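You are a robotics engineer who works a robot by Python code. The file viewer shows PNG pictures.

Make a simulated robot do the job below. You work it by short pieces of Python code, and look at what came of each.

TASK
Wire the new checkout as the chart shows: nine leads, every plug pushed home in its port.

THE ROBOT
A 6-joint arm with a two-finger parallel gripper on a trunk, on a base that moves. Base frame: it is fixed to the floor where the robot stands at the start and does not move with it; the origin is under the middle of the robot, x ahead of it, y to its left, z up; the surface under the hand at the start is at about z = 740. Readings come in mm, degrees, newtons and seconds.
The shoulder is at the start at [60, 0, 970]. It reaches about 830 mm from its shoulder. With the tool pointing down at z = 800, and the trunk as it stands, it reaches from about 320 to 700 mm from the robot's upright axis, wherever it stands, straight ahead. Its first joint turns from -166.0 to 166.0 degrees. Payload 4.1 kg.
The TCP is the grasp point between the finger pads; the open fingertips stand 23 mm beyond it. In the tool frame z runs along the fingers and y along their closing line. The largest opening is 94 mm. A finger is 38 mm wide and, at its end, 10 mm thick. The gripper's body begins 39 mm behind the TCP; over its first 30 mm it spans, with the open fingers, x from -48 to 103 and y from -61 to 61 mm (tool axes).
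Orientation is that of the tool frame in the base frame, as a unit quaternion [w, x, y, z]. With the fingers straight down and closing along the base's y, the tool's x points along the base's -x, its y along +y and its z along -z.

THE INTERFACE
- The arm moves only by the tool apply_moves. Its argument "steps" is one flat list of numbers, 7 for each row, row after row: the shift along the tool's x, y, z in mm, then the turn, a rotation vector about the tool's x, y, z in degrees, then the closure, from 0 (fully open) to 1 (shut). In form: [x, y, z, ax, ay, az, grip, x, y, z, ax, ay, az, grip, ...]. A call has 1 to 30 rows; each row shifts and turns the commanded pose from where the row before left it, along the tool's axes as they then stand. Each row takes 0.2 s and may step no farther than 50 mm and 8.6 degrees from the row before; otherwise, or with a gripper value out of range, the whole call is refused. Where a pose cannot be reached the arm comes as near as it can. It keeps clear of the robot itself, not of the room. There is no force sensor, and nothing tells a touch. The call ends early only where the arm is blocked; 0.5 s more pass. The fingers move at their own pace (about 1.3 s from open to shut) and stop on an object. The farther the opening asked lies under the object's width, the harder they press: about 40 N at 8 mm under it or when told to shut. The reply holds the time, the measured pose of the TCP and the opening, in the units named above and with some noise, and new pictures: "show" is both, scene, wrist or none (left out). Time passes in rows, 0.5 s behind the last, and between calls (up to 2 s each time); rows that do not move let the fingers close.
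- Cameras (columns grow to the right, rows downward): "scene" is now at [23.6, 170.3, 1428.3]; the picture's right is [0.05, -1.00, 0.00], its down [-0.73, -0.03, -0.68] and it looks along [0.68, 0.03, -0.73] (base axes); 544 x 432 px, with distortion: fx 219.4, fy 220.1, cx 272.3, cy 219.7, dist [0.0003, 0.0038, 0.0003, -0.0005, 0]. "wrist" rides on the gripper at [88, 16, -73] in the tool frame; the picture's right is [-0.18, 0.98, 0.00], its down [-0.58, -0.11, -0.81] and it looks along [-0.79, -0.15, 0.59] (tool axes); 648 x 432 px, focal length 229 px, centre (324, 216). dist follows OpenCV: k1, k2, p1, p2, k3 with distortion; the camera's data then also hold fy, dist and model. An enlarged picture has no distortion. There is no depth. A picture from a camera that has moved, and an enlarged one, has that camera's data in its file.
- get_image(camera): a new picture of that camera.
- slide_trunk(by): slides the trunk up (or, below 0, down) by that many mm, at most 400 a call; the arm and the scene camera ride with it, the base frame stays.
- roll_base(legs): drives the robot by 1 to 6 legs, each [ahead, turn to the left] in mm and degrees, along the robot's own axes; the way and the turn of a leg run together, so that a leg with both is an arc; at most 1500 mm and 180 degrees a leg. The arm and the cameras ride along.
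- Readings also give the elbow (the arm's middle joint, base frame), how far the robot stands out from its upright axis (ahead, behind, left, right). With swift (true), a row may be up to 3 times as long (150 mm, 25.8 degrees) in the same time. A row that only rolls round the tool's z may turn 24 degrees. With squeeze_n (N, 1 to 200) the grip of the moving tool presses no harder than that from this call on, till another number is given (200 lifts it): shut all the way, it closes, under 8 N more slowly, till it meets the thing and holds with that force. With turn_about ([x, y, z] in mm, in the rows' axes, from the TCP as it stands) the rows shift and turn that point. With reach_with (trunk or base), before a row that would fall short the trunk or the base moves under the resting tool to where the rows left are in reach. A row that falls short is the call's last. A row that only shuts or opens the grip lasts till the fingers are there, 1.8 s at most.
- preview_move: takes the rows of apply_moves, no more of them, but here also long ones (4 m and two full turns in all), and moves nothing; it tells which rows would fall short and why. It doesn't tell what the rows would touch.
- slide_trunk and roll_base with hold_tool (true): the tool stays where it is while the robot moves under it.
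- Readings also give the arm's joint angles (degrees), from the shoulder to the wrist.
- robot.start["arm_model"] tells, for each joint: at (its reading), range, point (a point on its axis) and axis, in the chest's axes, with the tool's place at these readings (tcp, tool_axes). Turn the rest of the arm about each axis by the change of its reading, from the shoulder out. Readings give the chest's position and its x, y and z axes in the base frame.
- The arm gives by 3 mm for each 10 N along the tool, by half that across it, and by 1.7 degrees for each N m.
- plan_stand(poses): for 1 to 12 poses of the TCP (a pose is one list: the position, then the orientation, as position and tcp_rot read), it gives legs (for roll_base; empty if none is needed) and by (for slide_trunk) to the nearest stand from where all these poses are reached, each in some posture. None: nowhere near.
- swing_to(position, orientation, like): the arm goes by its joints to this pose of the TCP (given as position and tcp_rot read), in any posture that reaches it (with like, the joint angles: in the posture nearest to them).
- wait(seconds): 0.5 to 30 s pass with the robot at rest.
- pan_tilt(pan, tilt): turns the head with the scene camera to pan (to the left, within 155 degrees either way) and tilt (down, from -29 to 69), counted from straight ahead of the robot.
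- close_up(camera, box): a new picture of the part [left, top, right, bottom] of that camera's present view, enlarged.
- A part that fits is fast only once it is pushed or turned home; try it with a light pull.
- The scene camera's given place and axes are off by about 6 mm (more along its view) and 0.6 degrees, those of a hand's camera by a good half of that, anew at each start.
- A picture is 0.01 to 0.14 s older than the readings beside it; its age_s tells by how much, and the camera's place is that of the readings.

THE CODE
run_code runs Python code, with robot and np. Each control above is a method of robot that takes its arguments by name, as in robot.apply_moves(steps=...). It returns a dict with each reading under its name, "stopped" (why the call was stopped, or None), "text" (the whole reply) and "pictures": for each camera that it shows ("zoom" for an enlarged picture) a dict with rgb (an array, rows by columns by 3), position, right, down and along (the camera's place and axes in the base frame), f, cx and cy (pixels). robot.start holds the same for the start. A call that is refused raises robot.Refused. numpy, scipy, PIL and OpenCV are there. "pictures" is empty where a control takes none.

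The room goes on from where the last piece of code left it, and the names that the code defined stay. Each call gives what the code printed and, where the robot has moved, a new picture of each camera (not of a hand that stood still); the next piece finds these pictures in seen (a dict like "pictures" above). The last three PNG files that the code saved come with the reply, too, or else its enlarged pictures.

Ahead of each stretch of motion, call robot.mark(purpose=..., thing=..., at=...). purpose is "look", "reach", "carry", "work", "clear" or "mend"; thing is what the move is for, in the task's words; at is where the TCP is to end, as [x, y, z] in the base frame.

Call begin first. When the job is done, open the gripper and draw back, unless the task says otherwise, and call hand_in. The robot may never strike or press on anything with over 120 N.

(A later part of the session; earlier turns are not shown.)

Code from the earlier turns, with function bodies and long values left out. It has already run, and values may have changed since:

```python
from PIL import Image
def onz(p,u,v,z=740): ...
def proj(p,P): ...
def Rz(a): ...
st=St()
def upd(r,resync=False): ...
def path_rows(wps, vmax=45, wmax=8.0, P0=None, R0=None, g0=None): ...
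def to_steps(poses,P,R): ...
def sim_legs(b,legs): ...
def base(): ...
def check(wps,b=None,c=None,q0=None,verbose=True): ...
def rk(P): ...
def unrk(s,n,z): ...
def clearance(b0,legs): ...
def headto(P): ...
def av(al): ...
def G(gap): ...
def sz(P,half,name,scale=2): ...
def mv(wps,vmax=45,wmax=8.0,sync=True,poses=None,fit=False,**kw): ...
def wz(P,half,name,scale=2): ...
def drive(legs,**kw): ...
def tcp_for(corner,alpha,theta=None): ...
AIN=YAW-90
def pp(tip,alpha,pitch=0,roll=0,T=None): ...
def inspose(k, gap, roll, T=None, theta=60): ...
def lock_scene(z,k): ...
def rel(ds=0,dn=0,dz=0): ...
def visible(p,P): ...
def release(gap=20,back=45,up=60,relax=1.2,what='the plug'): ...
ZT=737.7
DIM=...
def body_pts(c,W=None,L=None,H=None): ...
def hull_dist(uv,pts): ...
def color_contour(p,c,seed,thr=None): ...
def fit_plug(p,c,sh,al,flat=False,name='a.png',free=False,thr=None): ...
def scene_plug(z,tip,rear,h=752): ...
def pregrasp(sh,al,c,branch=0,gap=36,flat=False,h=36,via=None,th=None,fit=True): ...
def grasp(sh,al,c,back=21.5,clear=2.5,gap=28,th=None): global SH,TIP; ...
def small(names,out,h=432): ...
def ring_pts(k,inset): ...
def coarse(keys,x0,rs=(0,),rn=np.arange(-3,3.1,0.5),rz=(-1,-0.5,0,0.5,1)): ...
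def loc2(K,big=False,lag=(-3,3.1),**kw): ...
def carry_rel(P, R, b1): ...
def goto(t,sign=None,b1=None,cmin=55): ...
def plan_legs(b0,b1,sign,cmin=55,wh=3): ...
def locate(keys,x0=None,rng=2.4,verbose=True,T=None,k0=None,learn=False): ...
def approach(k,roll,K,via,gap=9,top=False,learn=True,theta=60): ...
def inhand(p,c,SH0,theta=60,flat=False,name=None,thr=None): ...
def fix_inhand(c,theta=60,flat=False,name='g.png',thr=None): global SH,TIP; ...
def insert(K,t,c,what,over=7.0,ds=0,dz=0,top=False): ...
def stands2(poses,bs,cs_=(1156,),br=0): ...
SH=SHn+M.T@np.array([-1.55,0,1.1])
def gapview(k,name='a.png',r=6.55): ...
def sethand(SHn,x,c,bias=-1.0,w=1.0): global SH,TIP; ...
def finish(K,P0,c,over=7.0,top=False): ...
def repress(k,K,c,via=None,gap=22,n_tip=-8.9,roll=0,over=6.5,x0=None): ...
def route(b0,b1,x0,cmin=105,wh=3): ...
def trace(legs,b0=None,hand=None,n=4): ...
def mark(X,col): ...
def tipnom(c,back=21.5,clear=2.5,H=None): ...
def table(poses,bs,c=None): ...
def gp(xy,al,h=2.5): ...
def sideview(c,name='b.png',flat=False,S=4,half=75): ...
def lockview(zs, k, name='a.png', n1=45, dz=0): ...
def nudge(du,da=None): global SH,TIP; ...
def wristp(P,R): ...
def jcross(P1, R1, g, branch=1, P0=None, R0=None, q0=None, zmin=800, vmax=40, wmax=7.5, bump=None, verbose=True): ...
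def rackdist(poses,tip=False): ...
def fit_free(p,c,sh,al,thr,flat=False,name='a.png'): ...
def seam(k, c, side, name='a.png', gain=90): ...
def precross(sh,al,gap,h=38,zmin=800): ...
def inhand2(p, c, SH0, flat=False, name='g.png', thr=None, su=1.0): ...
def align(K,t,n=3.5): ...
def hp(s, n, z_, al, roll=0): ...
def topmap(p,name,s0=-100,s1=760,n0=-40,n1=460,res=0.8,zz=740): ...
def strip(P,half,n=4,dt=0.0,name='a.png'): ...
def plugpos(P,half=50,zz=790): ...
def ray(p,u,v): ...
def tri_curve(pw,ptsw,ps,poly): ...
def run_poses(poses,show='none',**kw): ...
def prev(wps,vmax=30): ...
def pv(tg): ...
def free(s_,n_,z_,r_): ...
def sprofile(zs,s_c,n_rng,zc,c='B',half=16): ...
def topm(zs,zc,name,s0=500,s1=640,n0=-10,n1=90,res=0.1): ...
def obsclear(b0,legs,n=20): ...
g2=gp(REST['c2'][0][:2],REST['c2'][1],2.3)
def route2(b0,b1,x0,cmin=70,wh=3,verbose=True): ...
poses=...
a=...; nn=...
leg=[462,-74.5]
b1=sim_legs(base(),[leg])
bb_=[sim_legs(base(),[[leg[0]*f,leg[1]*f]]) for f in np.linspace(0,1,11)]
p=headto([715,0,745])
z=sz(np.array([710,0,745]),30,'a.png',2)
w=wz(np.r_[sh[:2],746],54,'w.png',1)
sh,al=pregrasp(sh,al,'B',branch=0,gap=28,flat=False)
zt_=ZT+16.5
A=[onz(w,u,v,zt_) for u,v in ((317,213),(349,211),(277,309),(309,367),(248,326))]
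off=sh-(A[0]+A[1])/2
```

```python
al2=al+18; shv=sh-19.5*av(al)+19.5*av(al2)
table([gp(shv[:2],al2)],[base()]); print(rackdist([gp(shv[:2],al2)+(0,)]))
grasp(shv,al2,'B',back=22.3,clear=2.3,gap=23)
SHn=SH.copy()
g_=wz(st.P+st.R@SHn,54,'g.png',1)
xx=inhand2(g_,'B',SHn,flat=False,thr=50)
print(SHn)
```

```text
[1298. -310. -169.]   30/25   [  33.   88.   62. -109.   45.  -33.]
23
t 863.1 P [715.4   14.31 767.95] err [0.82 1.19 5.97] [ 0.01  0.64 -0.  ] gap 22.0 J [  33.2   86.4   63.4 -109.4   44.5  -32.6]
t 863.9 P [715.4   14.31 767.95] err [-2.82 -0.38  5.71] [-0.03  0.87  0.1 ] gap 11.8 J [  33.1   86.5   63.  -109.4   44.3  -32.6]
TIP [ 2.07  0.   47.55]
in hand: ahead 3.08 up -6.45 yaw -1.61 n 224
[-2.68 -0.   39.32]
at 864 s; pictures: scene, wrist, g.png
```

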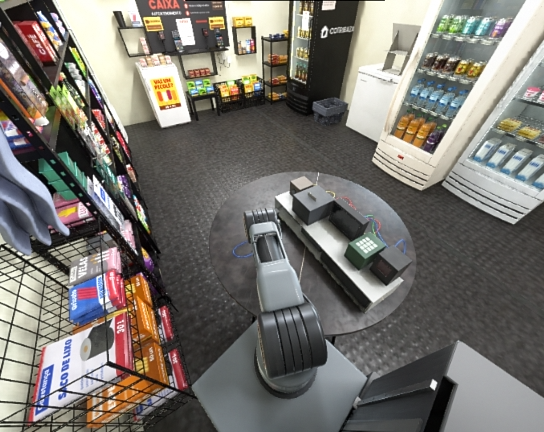

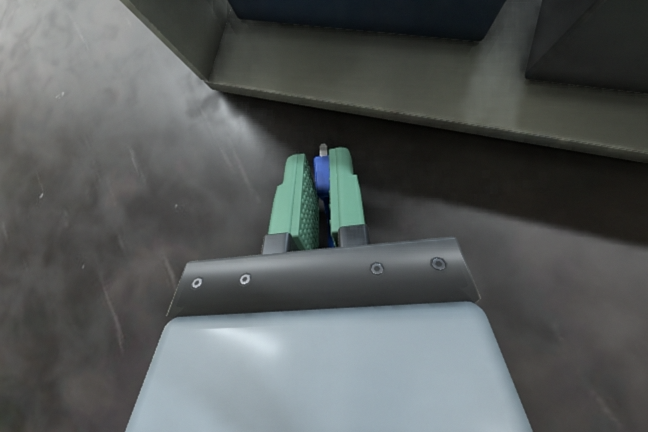

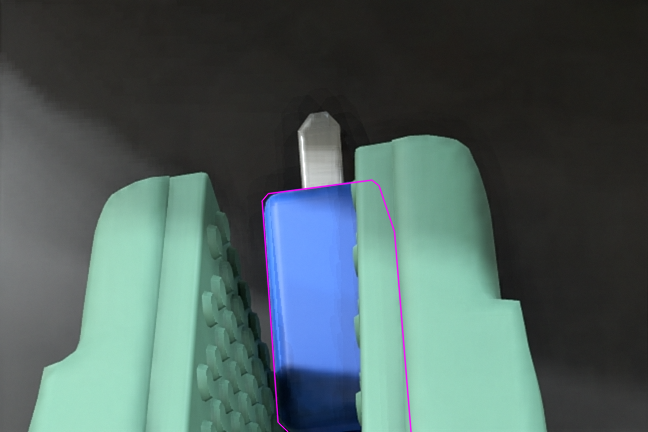

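```python
r=robot.close_up(camera='wrist',box=[252,150,396,246]); im=r['pictures']['zoom']['rgb']
Image.fromarray((np.clip(im/160,0,1)**0.7*255).astype(np.uint8)).resize((1296,864),Image.LANCZOS).save('a.png')
z=sz(np.array([715,-30,750]),30,'b.png',2)
print(st.last['text'])
```

```text
time: 863.9
position: [712.8, 13.3, 773.9]
tcp_rot: [-0.41, 0.511, 0.698, 0.289]
finger_gap: 11.8
joint angles: [33.1, 86.5, 0.0, 63.0, -109.4, 44.3, -32.6]
elbow: [948.3, -206.2, 1134.3]
joints allow a turn about the tool's z of: [200.0, -140.0]
trunk travel left (down, up): [-581.0, 9.0]
robot x, y, heading: [1297.9, -309.8, -168.6]
stands out: [556.0, 255.0, 268.0, 464.0]
chest position: [1300.1, -310.4, 1150.4]
chest axes: [[-0.9806, -0.1959, 0.001], [0.1959, -0.9806, -0.0008], [0.0011, -0.0006, 1.0]]
head pan, tilt: [-45.8, 46.9]
at 864 s; pictures: a.png, b.png
```

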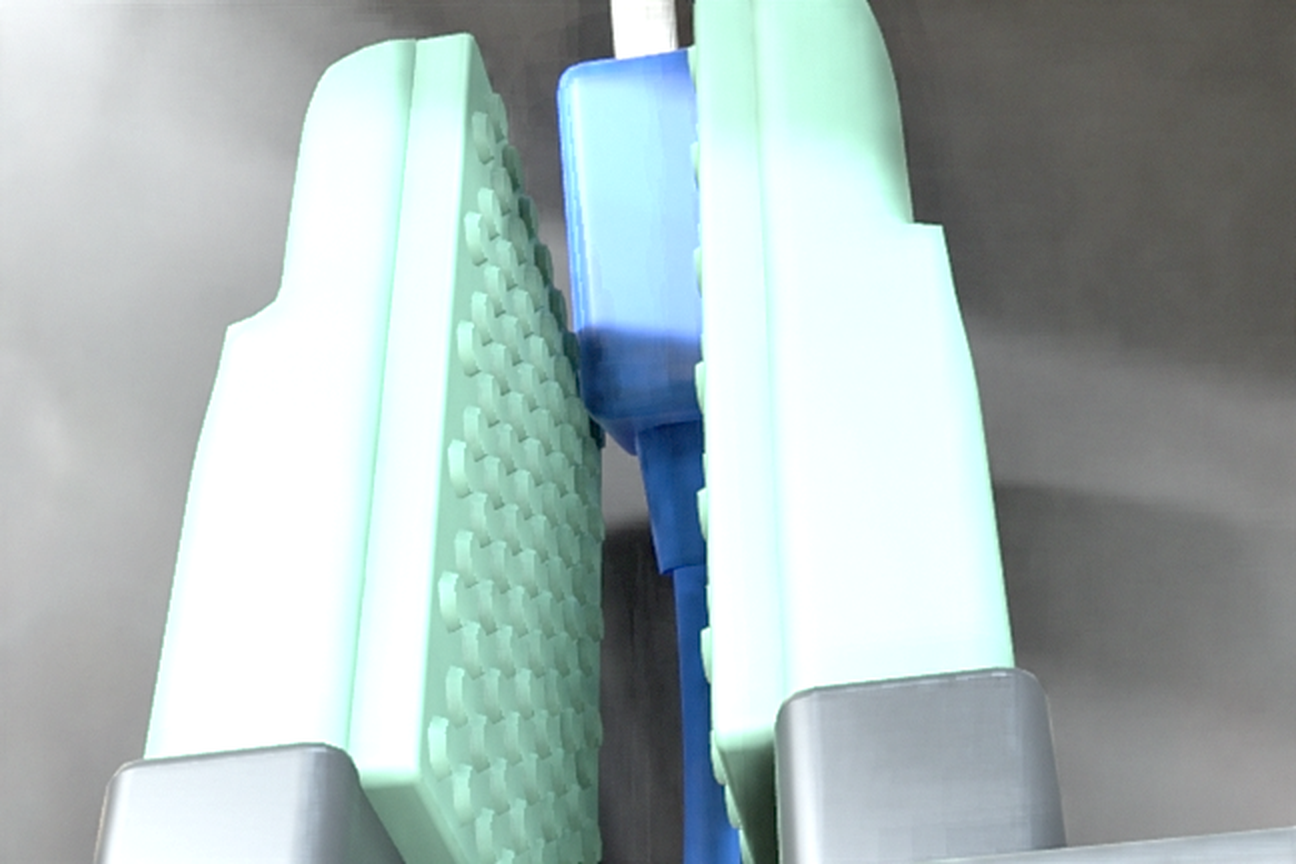

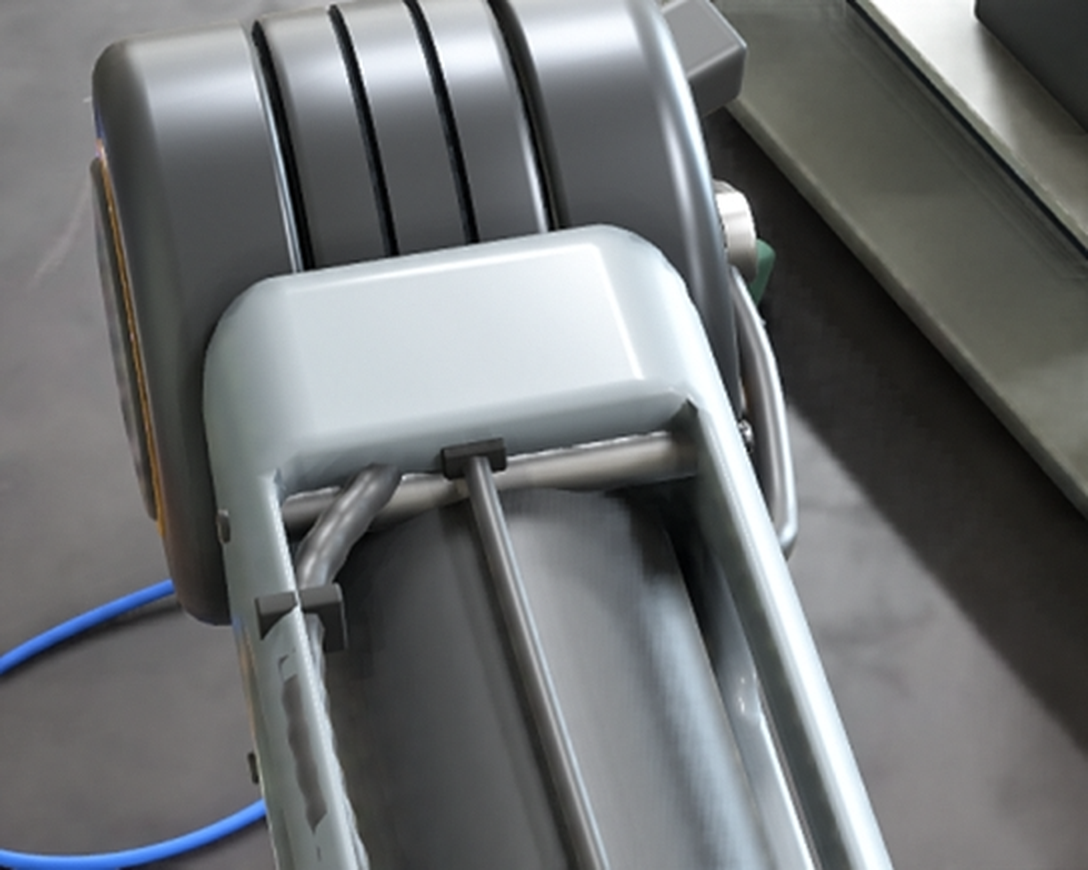

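```python
robot.mark(purpose='mend', thing='shallow grip on the blue plug', at=[float(v) for v in st.P+[22,-3,0]])
Pg=st.P.copy()
mv([(Pg+[0,0,10],None,1.0,6),(Pg+[22,-3,10],None,1.0,11),(Pg+[22,-3,5.7],None,1.0,4),(Pg+[22,-3,5.7],None,G(22))],sync=False)
shv2=shv+[22,-3,0]
st.wf=wz(np.r_[shv2[:2],750]-6*av(al2),60,'w.png',1)
sh,al=fit_plug(st.wf,'B',shv2,al2)
print(sh-shv2)
```

```text
t 866.0 P [737.4   11.31 773.65] err [-1.76  0.27 -0.76] [ 0.11  0.05 -0.02] gap 22.0 J [  33.6   83.7   70.5 -113.5   46.1  -27.4]
plug shoulder [727.58  46.38] alpha 102.5 dW 0.32 dL 0.12 inliers 441
[0.3  3.96 0.  ]
at 866 s; pictures: scene, wrist, w.png, a.png
```

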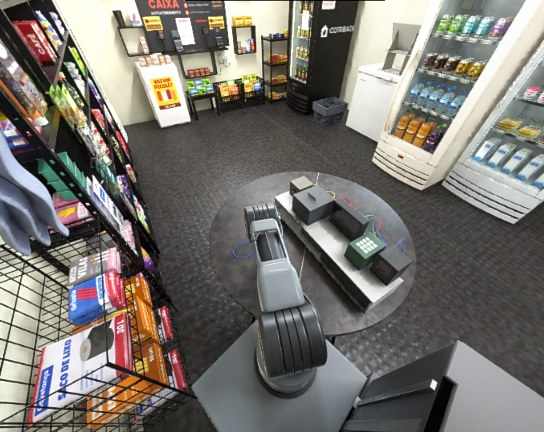

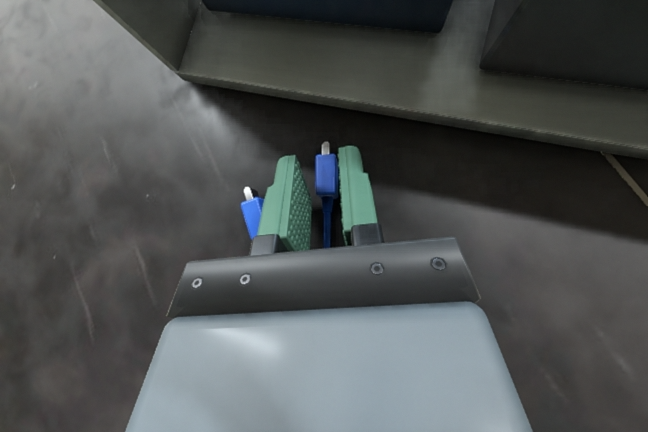

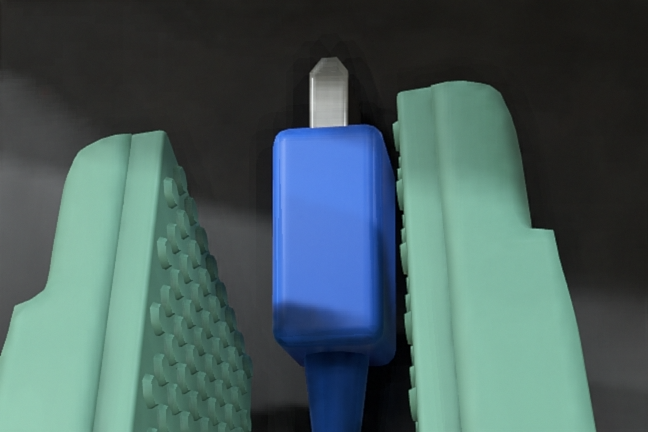

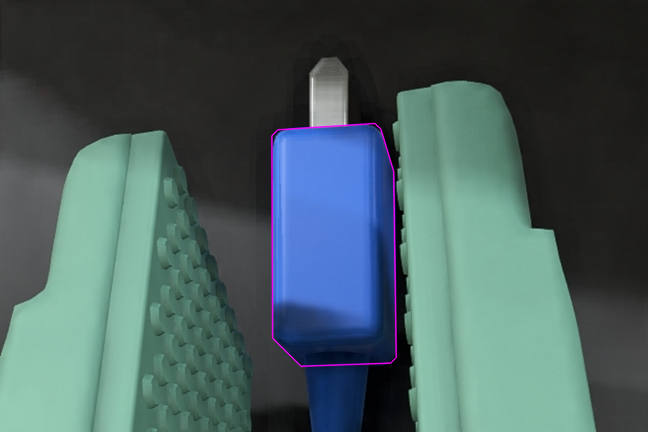

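```python
P,R=tcp_for(np.r_[sh[:2],ZT+2.3]-22.3*av(al),al)
mv([(P,R,G(22),4)])
mv([(P,R,1.0)],sync=False)
SH=R.T@(sh-P); TIP=R.T@(sh+DIM['B']['tl']*av(al)-P); SHn=SH.copy()
g_=wz(st.P+st.R@SHn,54,'g.png',1)
xx=inhand2(g_,'B',SHn,flat=False,thr=50)
```

```text
t 867.0 P [734.68  14.44 767.95] err [-0.15  0.23 -0.06] [-0.04  0.02  0.01] gap 22.0 J [  32.9   86.4   64.9 -104.5   47.7  -32.5]
t 867.8 P [734.68  14.44 767.95] err [-0.27  0.23 -0.05] [-0.04  0.03  0.01] gap 11.3 J [  32.9   86.4   64.9 -104.5   47.7  -32.5]
in hand: ahead -1.10 up 1.51 yaw -0.91 n 170
at 868 s; pictures: scene, wrist, g.png
```

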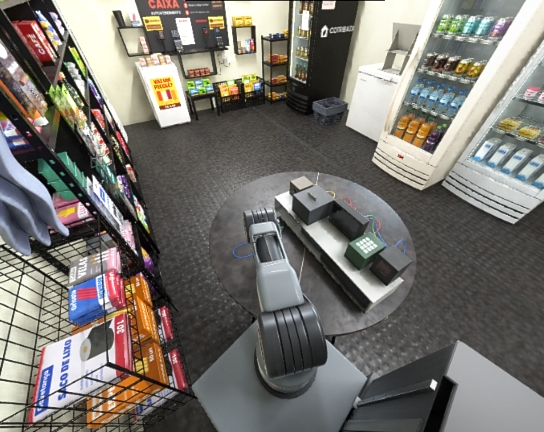

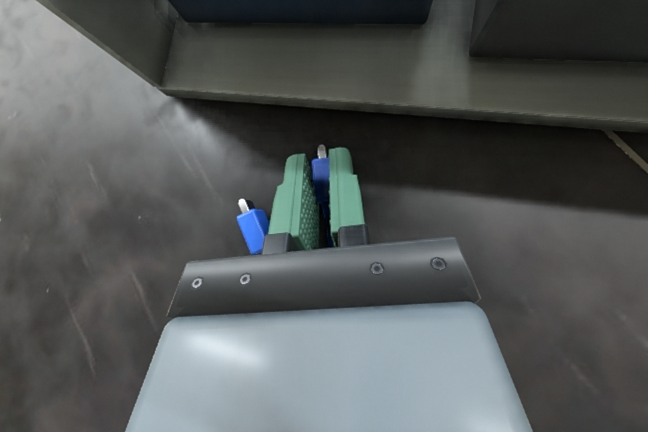

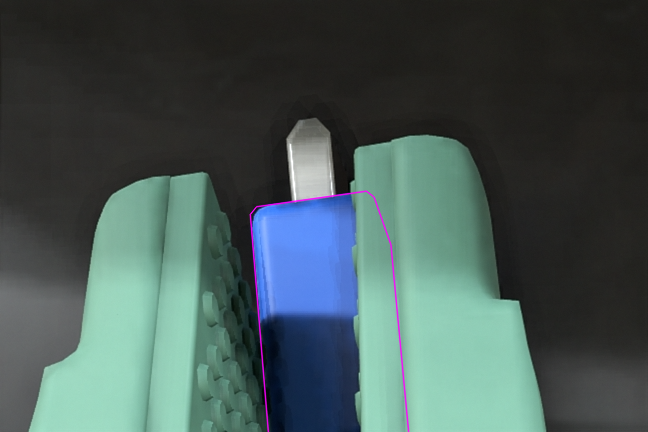

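```python
sethand(SHn,xx,'B',bias=0,w=0.1)
b=base()
def hw(xy,z_,al_): return pp(np.r_[xy,z_]+72*av(al_),al_,0,0)
hc=b[:2]+Rz(b[2])[:2,:2]@np.array([410,-50])
wps=[(st.P+[4,-12,70],None,1.0,20),hw((770,-130),1130,60)+(1.0,40),hw((790,-170),1230,45)+(1.0,25),hw((810,-205),1340,35)+(1.0,16),hw(hc,1535,b[2]-180)+(1.0,26)]
w,e,j=check(wps); ps=path_rows(wps); print(hc,len(ps),rackdist(ps,True))
r=robot.preview_move(steps=to_steps((ps[::2]+[ps[-1]])[:30],st.P,st.R)); print(r['text'])
assert w>5 and e<1 and 'every row' in r['text']
robot.mark(purpose='carry', thing='last blue USB lead to COMPUTADOR USB 1', at=[float(v) for v in inspose('C_USB1',10,-90)[0]])
mv(wps)
p=robot.get_image(camera='scene')['pictures']['scene']
Image.fromarray(p['rgb']).resize((1088,864),Image.LANCZOS).save('s.png')
```

```text
TIP [ 1.91  0.   46.96]
margin -57 err 39.7 maxjump 42 minJ5 48 [   6.01   34.78   17.73 -169.33  172.09 -172.87]
[ 886.21 -341.83] 36 22
would fall short: row 11, 12, 13, 14, 15, 16, 17, 18, 19 (row 11: joint 5 at its end (1 is at the shoulder); short by 32.0 mm and 3.0 degrees; no clear posture reaches the last pose from here; it does with the base 450.0 mm ahead and 0.0 to the left; with reach_with the robot looks for a place from which the rows are in reach)
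Traceback (most recent call last):
  File "code291", line 8, in <module>
    assert w>5 and e<1 and 'every row' in r['text']
           ^^^^^^^^^^^^^^^^^^^^^^^^^^^^^^^^^^^^^^^^
AssertionError
at 868 s; pictures: scene, wrist
```

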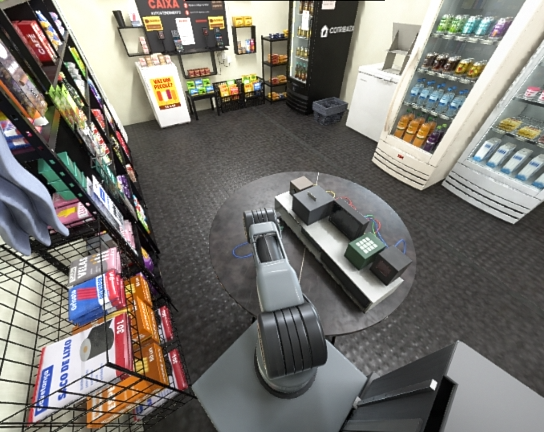

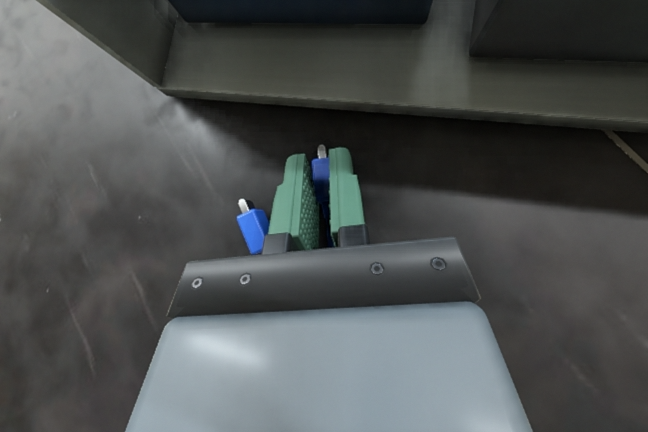

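```python
for zt_,alf,hrel in ((1535,-80,(390,0)),(1520,-90,(390,-20)),(1520,-85,(370,-30))):
    hc=b[:2]+Rz(b[2])[:2,:2]@np.array(hrel)
    wps=[(st.P+[4,-14,70],None,1.0,20),hw((770,-130),960,55)+(1.0,40),hw((810,-170),1060,0)+(1.0,40),hw((830,-190),1160,-55)+(1.0,35),hw((840,-205),1240,alf)+(1.0,22),hw((850,-220),1340,alf)+(1.0,16),hw(hc,zt_,alf)+(1.0,26)]
    w,e,j=check(wps); ps=path_rows(wps); print(hc,len(ps),rackdist(ps[3:],True))
    for k in range(2,len(wps)): check(wps[:k])
    r=robot.preview_move(steps=to_steps((ps[::2]+[ps[-1]])[:30],st.P,st.R)); print(r['text'])
```

```text
margin -8 err 0.0 maxjump 11 minJ5 48 [ 20.58   5.62  57.09  69.   118.82 106.65]
[ 915.69 -386.89] 46 33
margin 30 err 0.0 maxjump 11 minJ5 48 [ 20.96  58.36  77.   -51.78  84.58 -39.61]
margin -2 err 0.0 maxjump 11 minJ5 48 [ 26.75  51.61  70.19 -14.85 116.5  -14.56]
margin -8 err 0.0 maxjump 11 minJ5 48 [ 37.23  36.13  79.32  28.52 117.9   29.86]
margin -8 err 0.0 maxjump 11 minJ5 48 [ 40.86  22.5   86.57  45.7  110.91  51.36]
margin -8 err 0.0 maxjump 11 minJ5 48 [ 39.86  17.52  76.59  51.6  120.09  64.51]
would fall short: row 9, 10, 11, 12, 13, 14, 15, 16, 17, 18, 19, 20, 21, 22, 23, 24 (row 9: joint 5 at its end (1 is at the shoulder); short by 9.0 mm and 4.0 degrees; no clear posture reaches the last pose from here; it does with the base 100.0 mm ahead and 0.0 to the left; it does with the tool turned by [-10.0, -7.0, 9.0] degrees about the base axes; with reach_with the robot looks for a place from which the rows are in reach)
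margin -8 err 0.0 maxjump 11 minJ5 48 [ 24.67   1.04  65.51  65.75 112.41 105.01]
[ 911.74 -367.28] 46 33
margin 30 err 0.0 maxjump 11 minJ5 48 [ 20.96  58.36  77.   -51.78  84.58 -39.61]
margin -2 err 0.0 maxjump 11 minJ5 48 [ 26.75  51.61  70.19 -14.85 116.5  -14.56]
margin -8 err 0.0 maxjump 11 minJ5 48 [ 37.23  36.13  79.32  28.52 117.9   29.86]
margin -8 err 0.0 maxjump 11 minJ5 48 [ 42.36  19.3   91.17  49.95 104.03  55.9 ]
margin -8 err 0.0 maxjump 11 minJ5 48 [ 41.37  13.99  81.37  54.34 112.58  69.09]
would fall short: row 9, 10, 11, 12, 13, 14, 15, 16, 17, 18, 19, 20, 21, 22, 23, 24 (row 9: joint 5 at its end (1 is at the shoulder); short by 9.0 mm and 4.0 degrees; another posture of the arm reaches the last pose; with reach_with the robot looks for a place from which the rows are in reach)
margin -8 err 0.0 maxjump 11 minJ5 48 [ 27.16   0.37  66.26  67.39 118.69 101.89]
[ 929.37 -353.53] 45 33
margin 30 err 0.0 maxjump 11 minJ5 48 [ 20.96  58.36  77.   -51.78  84.58 -39.61]
margin -2 err 0.0 maxjump 11 minJ5 48 [ 26.75  51.61  70.19 -14.85 116.5  -14.56]
margin -8 err 0.0 maxjump 11 minJ5 48 [ 37.23  36.13  79.32  28.52 117.9   29.86]
margin -8 err 0.0 maxjump 11 minJ5 48 [ 41.64  20.93  88.84  47.87 107.52  53.7 ]
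margin -8 err 0.0 maxjump 11 minJ5 48 [ 40.65  15.78  78.97  53.04 116.38  66.85]
would fall short: row 9, 10, 11, 12, 13, 14, 15, 16, 17, 18, 19, 20, 21, 22, 23, 24 (row 9: joint 5 at its end (1 is at the shoulder); short by 9.0 mm and 4.0 degrees; no clear posture reaches the last pose from here; it does with the base 100.0 mm ahead and 0.0 to the left; it does with the tool turned by [-10.0, -6.0, 9.0] degrees about the base axes; with reach_with the robot looks for a place from which the rows are in reach)
at 868 s; pictures: scene, wrist
```

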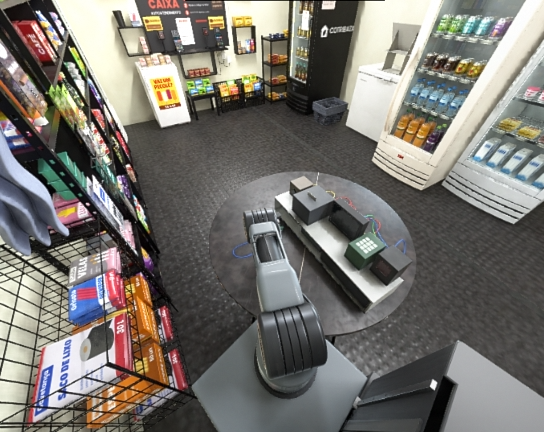

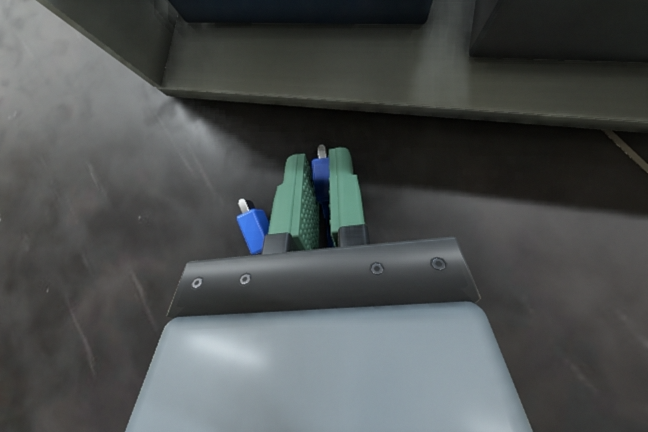

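```python
def hw(xy,z_,al_,pt=0): return pp(np.r_[xy,z_]+72*av(al_),al_,pt,0)
for zt_,alf,hrel in ((1530,-112,(390,-20)),(1520,-105,(380,-30))):
    hc=b[:2]+Rz(b[2])[:2,:2]@np.array(hrel)
    wps=[(st.P+[4,-14,70],None,1.0,20),hw((780,-140),930,50,5)+(1.0,40),hw((830,-185),1010,-5,14)+(1.0,40),hw((845,-195),1100,-60,10)+(1.0,35),hw((850,-205),1220,-100)+(1.0,25),hw((855,-220),1340,alf)+(1.0,16),hw(hc,zt_,alf)+(1.0,26)]
    w,e,j=check(wps); ps=path_rows(wps); print(hc,len(ps),rackdist(ps[3:],True),[rackdist([p_],True) for p_ in ps[3:30:2]])
    for k in range(2,len(wps)): check(wps[:k])
    r=robot.preview_move(steps=to_steps((ps[::2]+[ps[-1]])[:30],st.P,st.R)); print(r['text'])
```

```text
margin 13 err 0.0 maxjump 11 minJ5 48 [ 25.04  -6.76  71.9   59.4   95.5  115.6 ]
[ 911.74 -367.28] 49 33 [33, 64, 98, 131, 156, 178, 198, 204, 205, 210, 221, 243, 279, 295]
margin 34 err 0.0 maxjump 11 minJ5 48 [ 21.57  58.99  78.64 -45.95  81.42 -36.25]
margin 20 err 0.0 maxjump 11 minJ5 48 [27.53 43.09 87.29 -8.02 95.03 -8.49]
margin 13 err 0.0 maxjump 11 minJ5 48 [37.08 31.31 92.42 25.98 99.74 28.4 ]
margin 13 err 0.0 maxjump 11 minJ5 48 [44.26 15.51 99.99 53.23 95.07 56.61]
margin 13 err 0.0 maxjump 11 minJ5 48 [43.91  4.84 92.86 58.75 95.14 78.04]
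every row is in reach
margin 12 err 0.0 maxjump 11 minJ5 48 [ 27.82  -5.9   72.99  62.42 102.38 109.48]
[ 919.57 -355.5 ] 49 33 [33, 64, 98, 131, 156, 178, 198, 204, 205, 210, 221, 243, 279, 295]
margin 34 err 0.0 maxjump 11 minJ5 48 [ 21.57  58.99  78.64 -45.95  81.42 -36.25]
margin 20 err 0.0 maxjump 11 minJ5 48 [27.53 43.09 87.29 -8.02 95.03 -8.49]
margin 13 err 0.0 maxjump 11 minJ5 48 [37.08 31.31 92.42 25.98 99.74 28.4 ]
margin 13 err 0.0 maxjump 11 minJ5 48 [44.26 15.51 99.99 53.23 95.07 56.61]
margin 13 err 0.0 maxjump 11 minJ5 48 [ 43.41   7.55  89.59  57.49 100.9   75.08]
every row is in reach
at 868 s; pictures: scene, wrist
```

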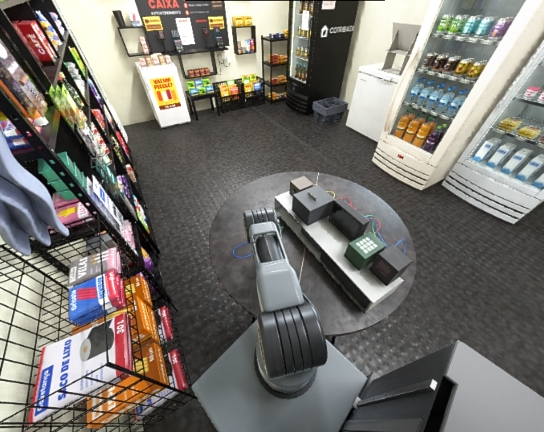

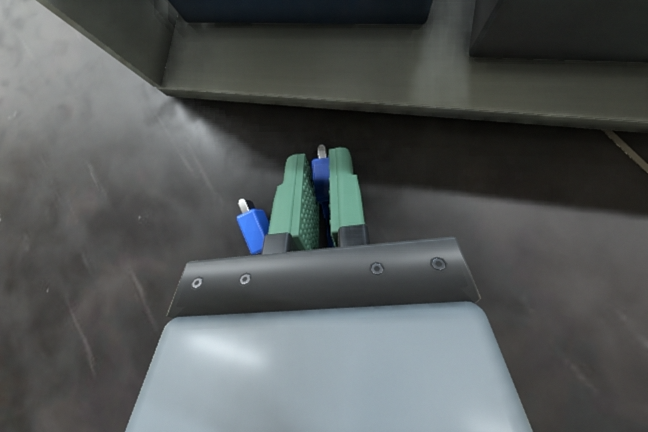

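```python
zt_,alf,hrel=(1530,-110,(390,-25))
hc=b[:2]+Rz(b[2])[:2,:2]@np.array(hrel)
wps=[(st.P+[4,-14,70],None,1.0,20),hw((780,-140),930,50,5)+(1.0,40),hw((830,-185),1010,-5,14)+(1.0,40),hw((845,-195),1100,-60,10)+(1.0,35),hw((850,-205),1220,-100)+(1.0,25),hw((855,-220),1340,alf)+(1.0,16),hw(hc,zt_,alf)+(1.0,22)]
w,e,j=check(wps); assert w>5 and e<1
robot.mark(purpose='carry', thing='last blue USB lead to COMPUTADOR USB 1', at=[float(v) for v in inspose('C_USB1',10,-90)[0]])
mv(wps)
p=robot.get_image(camera='scene')['pictures']['scene']
Image.fromarray(p['rgb']).resize((1088,864),Image.LANCZOS).save('s.png')
```

```text
margin 13 err 0.0 maxjump 11 minJ5 48 [ 26.02  -5.58  70.71  60.5   97.85 114.24]
t 879.5 P [ 900.36 -390.93 1551.83] err [ 0.43  2.7  -0.2 ] [-0.13  0.   -0.07] gap 11.9 J [ 26.4  -5.3  70.5  60.8  98.2 114. ]
at 879 s; pictures: scene, wrist, s.png
```

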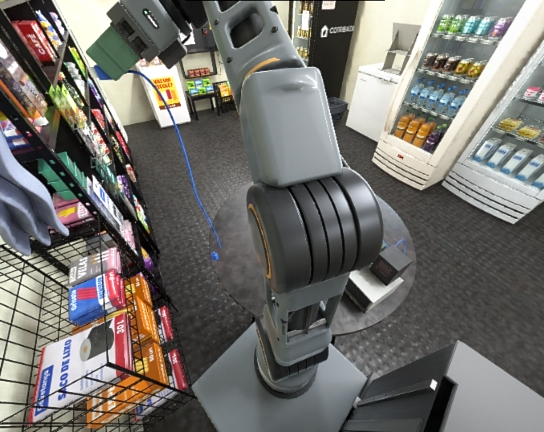

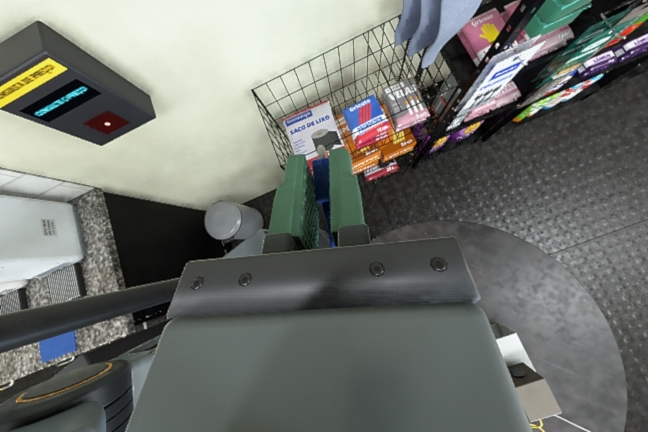

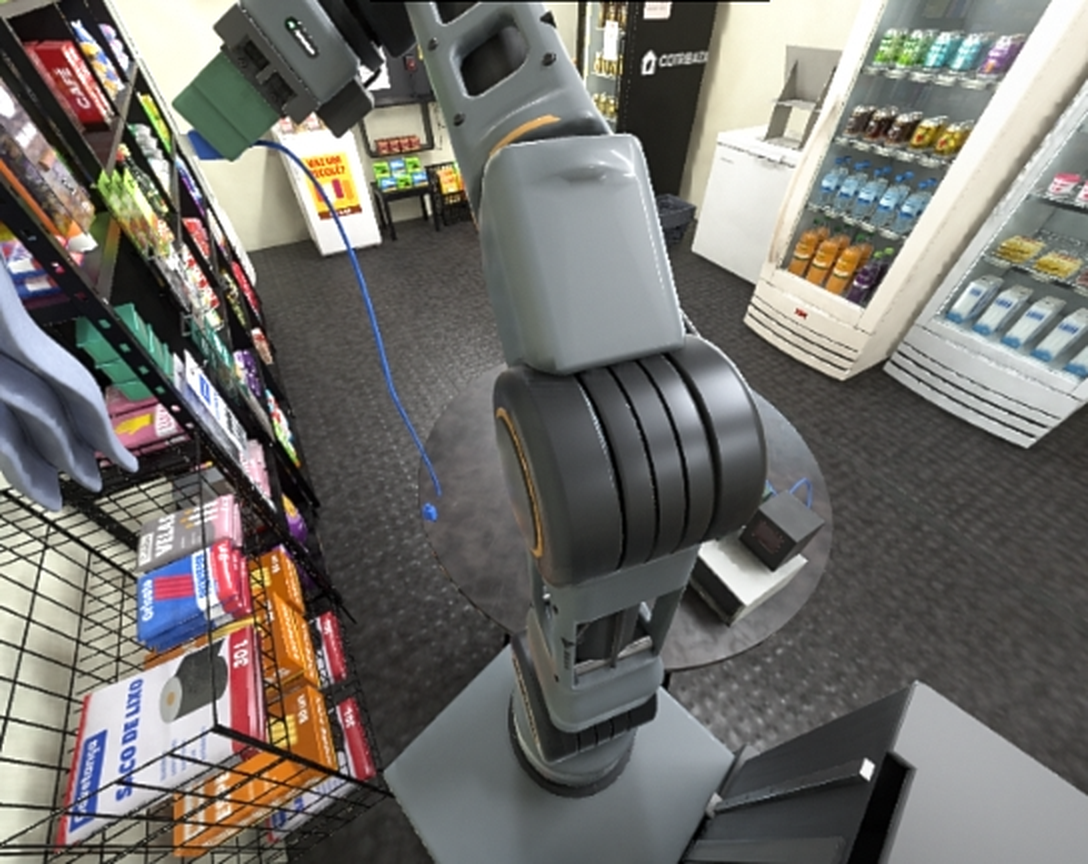

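```python
bU2=np.array([1645,470,124.])
legs=route2(base(),bU2,[[-462,74.5],[-470,-8],[0,-134]],cmin=70)
r=drive(legs[:1])
legs=route2(base(),bU2,legs[1:],cmin=70)
assert min(clearance(base(),legs))>50 and obsclear(base(),legs)>50
r=drive(legs)
p=headto(unrk(430,200,780))
Image.fromarray(p['rgb']).resize((1088,864),Image.LANCZOS).save('s.png')
table(poses,[base()],1156)
```

```text
legs [[-457, 74.7], [-464, -7.9], [-4, -134.2]] end [1644.84  469.86 -236.  ] clear (99, 94) 70
t 885.5 base [1581.3, 10.9, -93.5] pos [1550.8, -397.7, 1550.6] None ['cut short: leg 1']
refit n=1 [ 0.58 -0.24 -0.4  -0.09 -0.11  0.  ]
legs [[-463, -8.1], [-4, -134.4]] end [1645.17  470.11 -236.  ] clear (101, 96) 70
t 894.1 base [1651.7, 482.0, 123.0] pos [1432.7, 822.1, 1551.2] None []
refit n=1 [ 0.06  1.11 -0.72 -0.01  0.11 -0.05]
[1652.  482.  123.]    6/6      47/47     16/16     15/18     -8/-3     21/21      x        35/28     26/31     31/3    [-50.  56.  24.  38.  51. 136.]
at 896 s; pictures: scene, wrist, s.png
```

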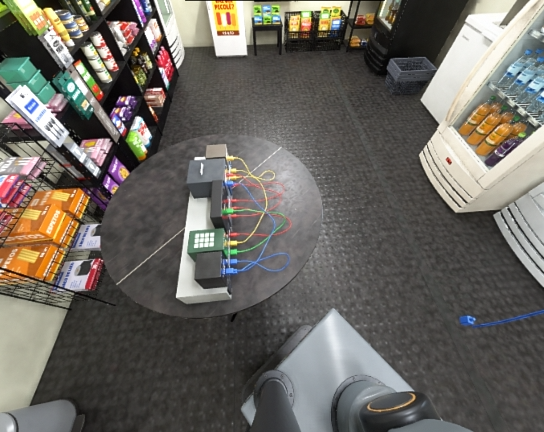

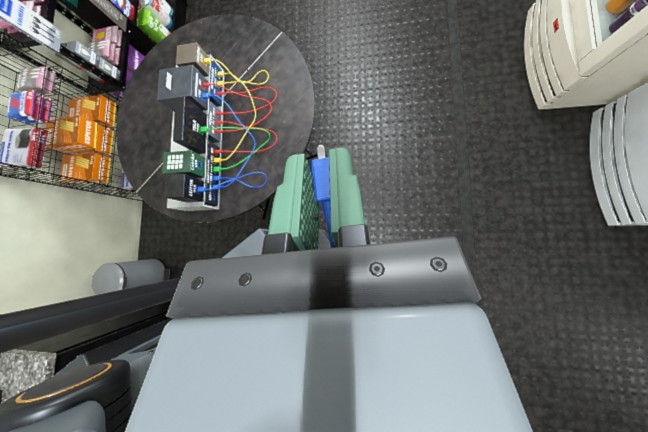

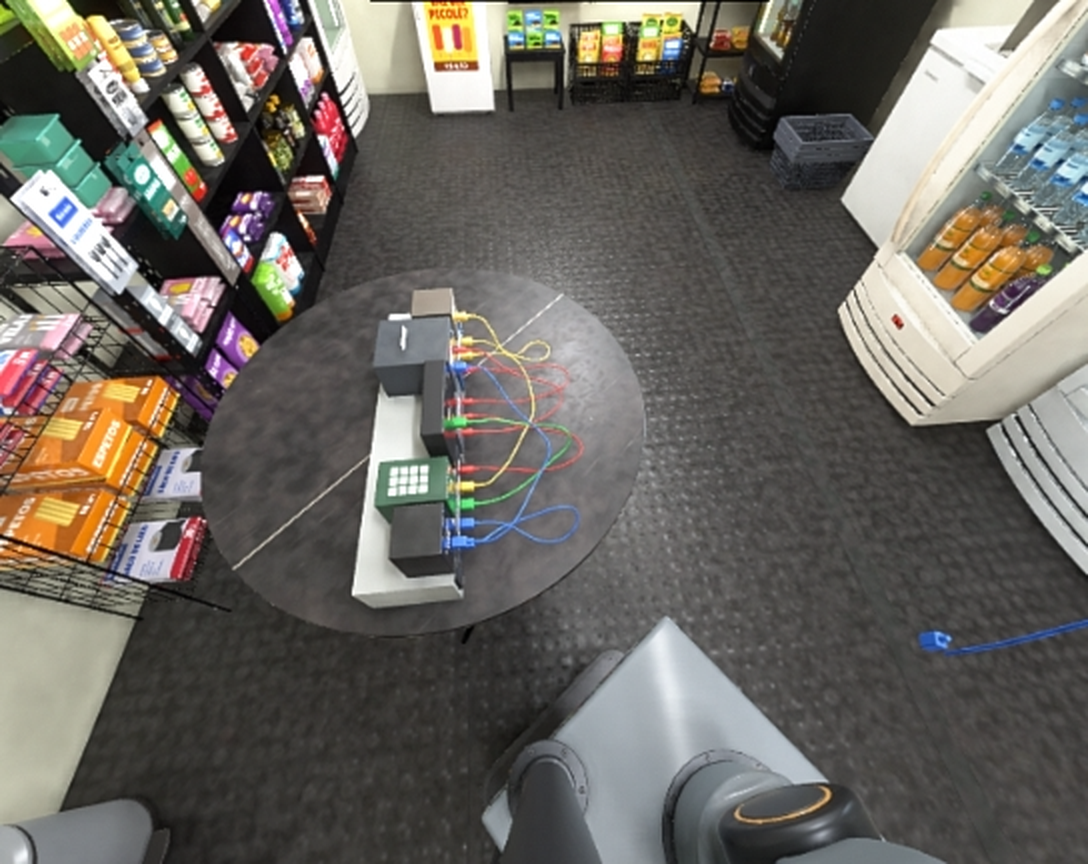

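```python
zz_=sz(unrk(400,220,740),70,'a.png',1)
topmap(zz_,'b.png',s0=100,s1=760,n0=-20,n1=440,res=0.6)
for s_,n_ in ((300,305),(330,305),(360,305),(390,295)):
    print(s_,n_,end=' '); table([hp(s_,n_,1400,AIN-60),hp(s_,n_,1270,AIN-60),hp(s_,n_,1270,AIN-30)]+[gp(unrk(s_,n_,0)[:2],AIN+a_) for a_ in (-90,-80,-70,-60,-45,-30,-15)],[base()],1156)
```

```text
300 305 [1652.  482.  123.]    x        26/26      x       -12/-5      2/2      25/15     25/25     11/11      x         x      
330 305 [1652.  482.  123.]    x        34/33      9/9     -12/-6      0/0      20/8      30/19     24/24      x         x      
360 305 [1652.  482.  123.]   21/20     32/32     31/31    -12/-6     -1/-2     16/4      34/12     29/26     21/21      x      [-49.  36.  39.  36.  56. 139.]
390 295 [1652.  482.  123.]   36/22     29/29     45/44    -11/-6     -4/-5     12/0      30/6      33/18     27/27      9/9    [-50.  26.  54.  38.  51. 135.]
at 898 s; pictures: a.png, b.png
```

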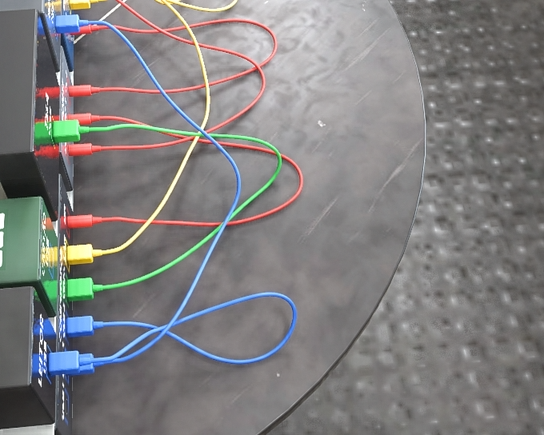

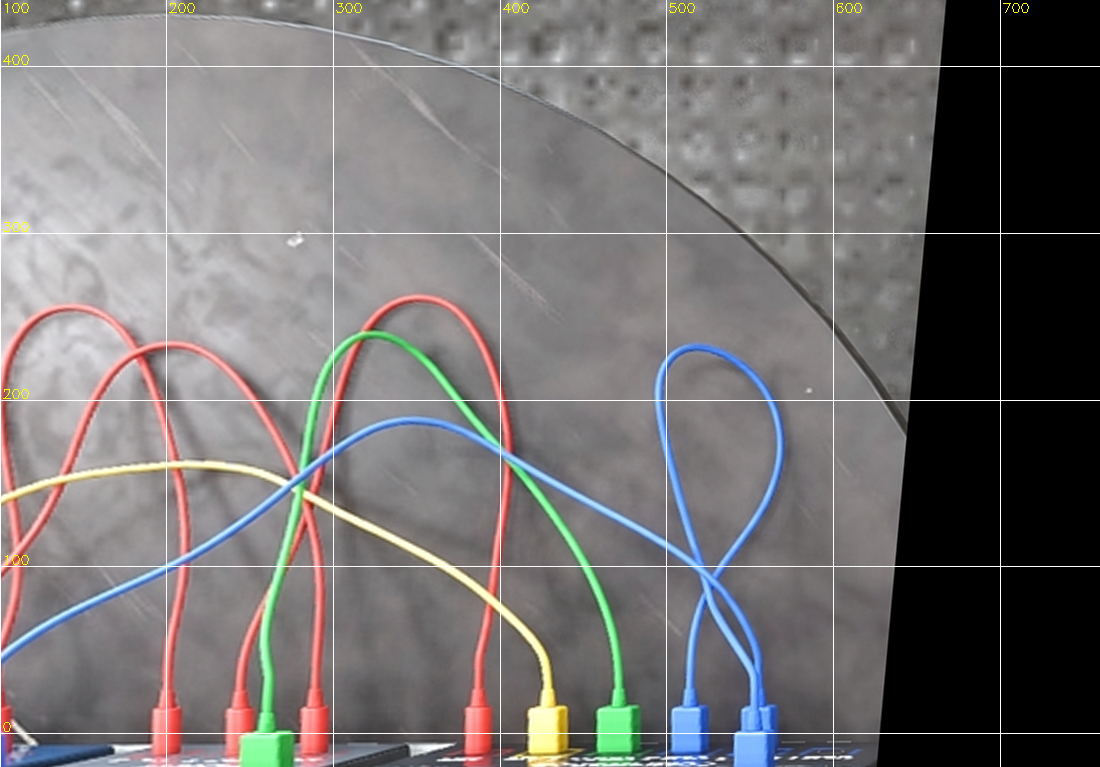

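```python
tg=hp(315,302,1340,AIN-62)
d=np.linalg.norm(tg[0]-st.P); print(d)
wps=[tg+(1.0,d/21.5)]
w,e,j=check(wps); assert w>3 and e<1 and prev(wps,45)
mv(wps)
upd(robot.wait(seconds=10))
for i in range(4):
    pos,z=plugpos(unrk(320,300,790),36,800); print(pos); 
    if i<3: upd(robot.wait(seconds=0.5))
Image.fromarray(z['rgb']).resize((1088,870),Image.LANCZOS).save('a.png')
```

```text
622.2494531198187
margin 21 err 0.0 maxjump 13 minJ5 46 [-50.15  45.64  32.14  34.97  51.93 139.7 ]
22 every row is in reach
t 905.7 P [ 913.63  536.65 1361.83] err [ 0.1   0.27 -0.49] [ 0.05 -0.14  0.18] gap 11.8 J [-50.   46.7  30.1  34.7  53.  140.2]
[array([316., 314.])]
[array([316., 314.])]
[array([316., 314.])]
[array([316., 314.])]
at 917 s; pictures: scene, wrist, a.png
```

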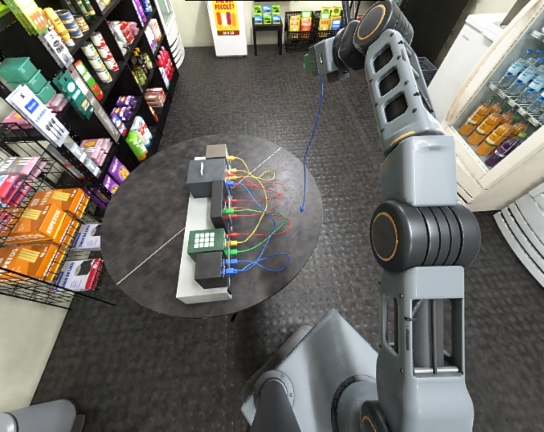

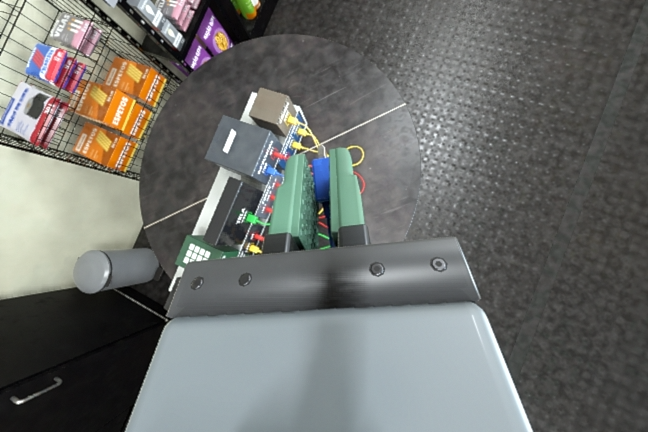

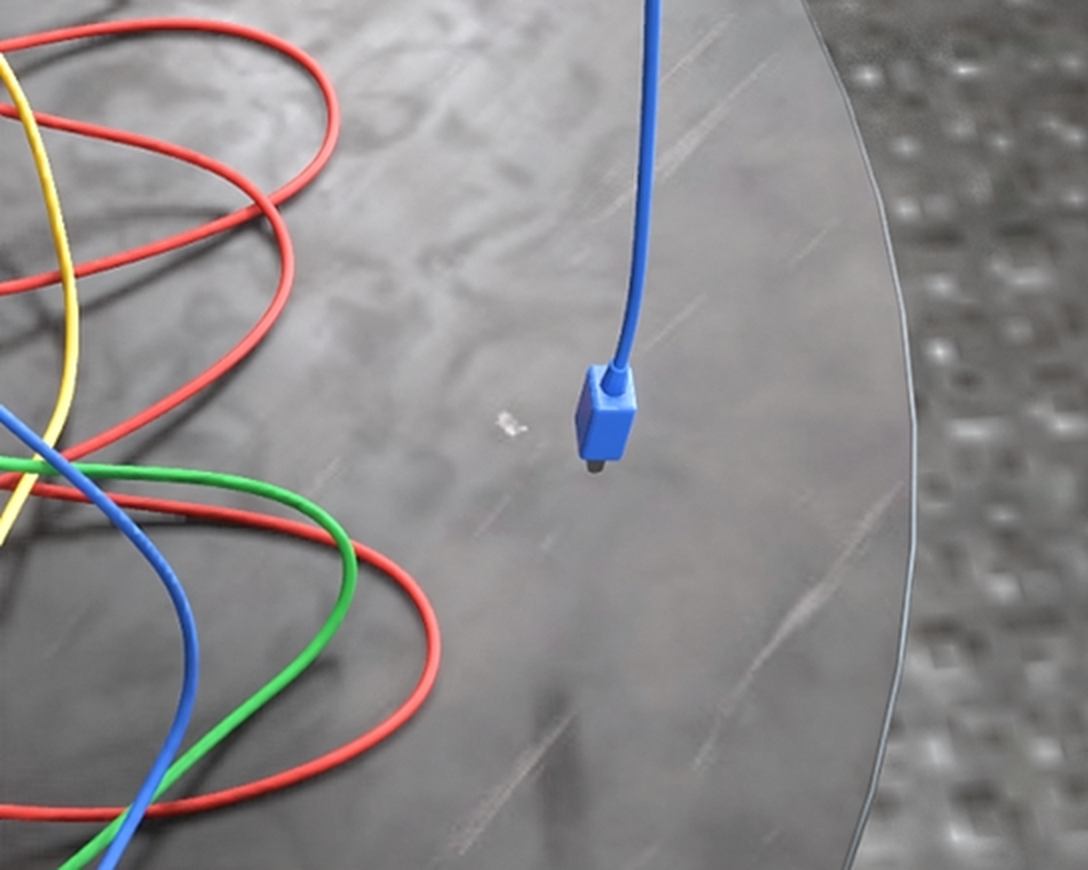

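```python
wps=[hp(315,298,1305,AIN-62)+(1.0,8),hp(315,298,1285,AIN-62)+(1.0,4),hp(440,358,1250,AIN-45)+(1.0,14),hp(505,335,1150,AIN-25)+(1.0,20)]
w,e,j=check(wps); assert w>3 and e<1 and prev(wps,45)
mv(wps)
z=sz(unrk(380,310,750),40,'a.png',2)
```

```text
margin 33 err 0.2 maxjump 5 minJ5 42 [-38.09  23.06 102.03  69.06  66.11  61.95]
28 every row is in reach
t 923.6 P [1118.44  544.07 1171.83] err [ 0.7   0.08 -1.12] [-0.2  -0.03 -0.06] gap 11.8 J [-37.9  23.2 101.8  69.1  66.2  62.1]
at 924 s; pictures: scene, wrist, a.png
```

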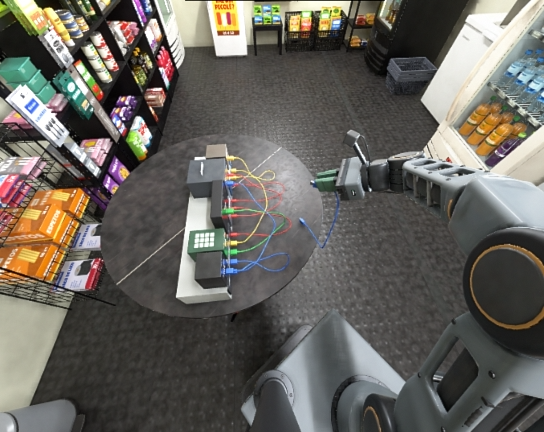

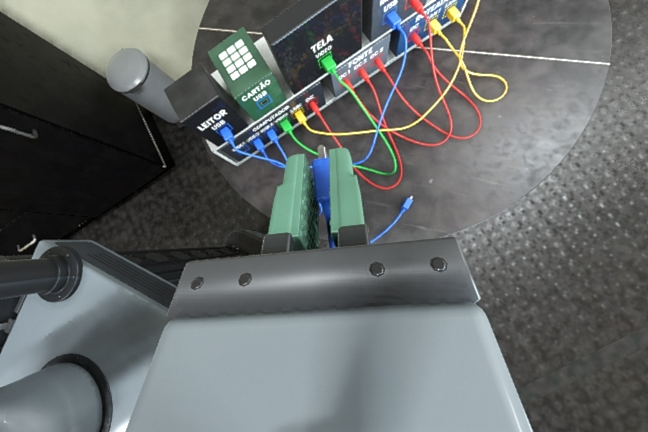

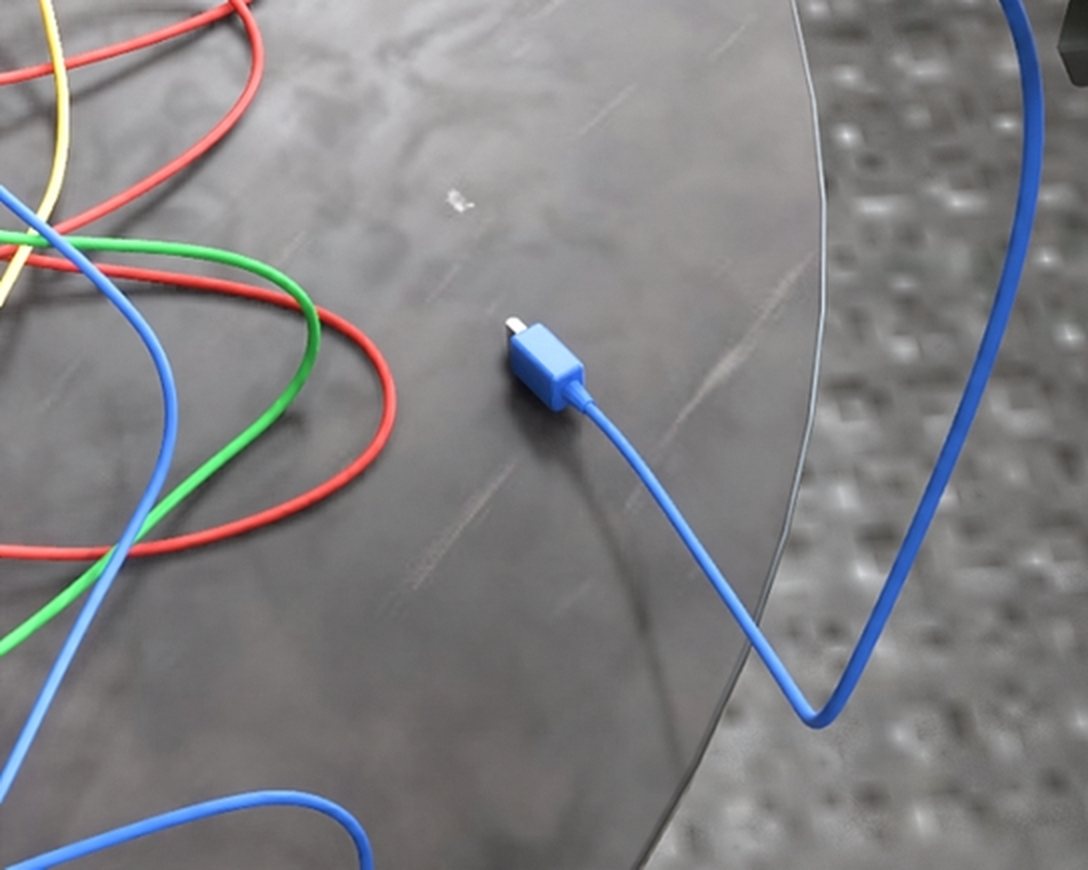

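```python
wps=[pp(unrk(570,130,1020),AIN,0,-25)+(1.0,30),pp(unrk(612,62,905),AIN,0,-65)+(1.0,28),pp(unrk(630,50,850),AIN,0,-82)+(1.0,22),pp(unrk(614,24,800),AIN,0,-90)+(1.0,16)]
ps=path_rows(wps,30); print(rackdist(ps),[rk(p_+R_@TIP).round() for p_,R_,g in ps[6:]])
w,e,j=check(wps); print(prev(wps))
wps=[pp(unrk(590,130,1010),AIN,0,-28)+(1.0,30),pp(unrk(628,55,905),AIN,0,-68)+(1.0,28),pp(unrk(628,45,845),AIN,0,-85)+(1.0,22),pp(unrk(614,24,800),AIN,0,-90)+(1.0,16)]
w,e,j=check(wps); print(prev(wps))
```

```text
36 [array([ 570.,  130., 1020.]), array([ 577.,  119., 1000.]), array([583., 107., 981.]), array([590.,  96., 962.]), array([597.,  85., 943.]), array([604.,  73., 924.]), array([612.,  62., 905.]), array([618.,  58., 887.]), array([624.,  54., 868.]), array([630.,  50., 850.]), array([626.,  44., 837.]), array([622.,  37., 825.]), array([618.,  30., 812.]), array([614.,  24., 800.])]
margin 17 err 0.0 maxjump 14 minJ5 60 [-75.3   85.82 104.57 141.28  98.13 -96.48]
20 every row is in reach
True
margin 14 err 0.0 maxjump 14 minJ5 60 [-75.3   85.82 104.57 141.28  98.13 -96.48]
22 every row is in reach
True
at 924 s; pictures: scene, wrist
```

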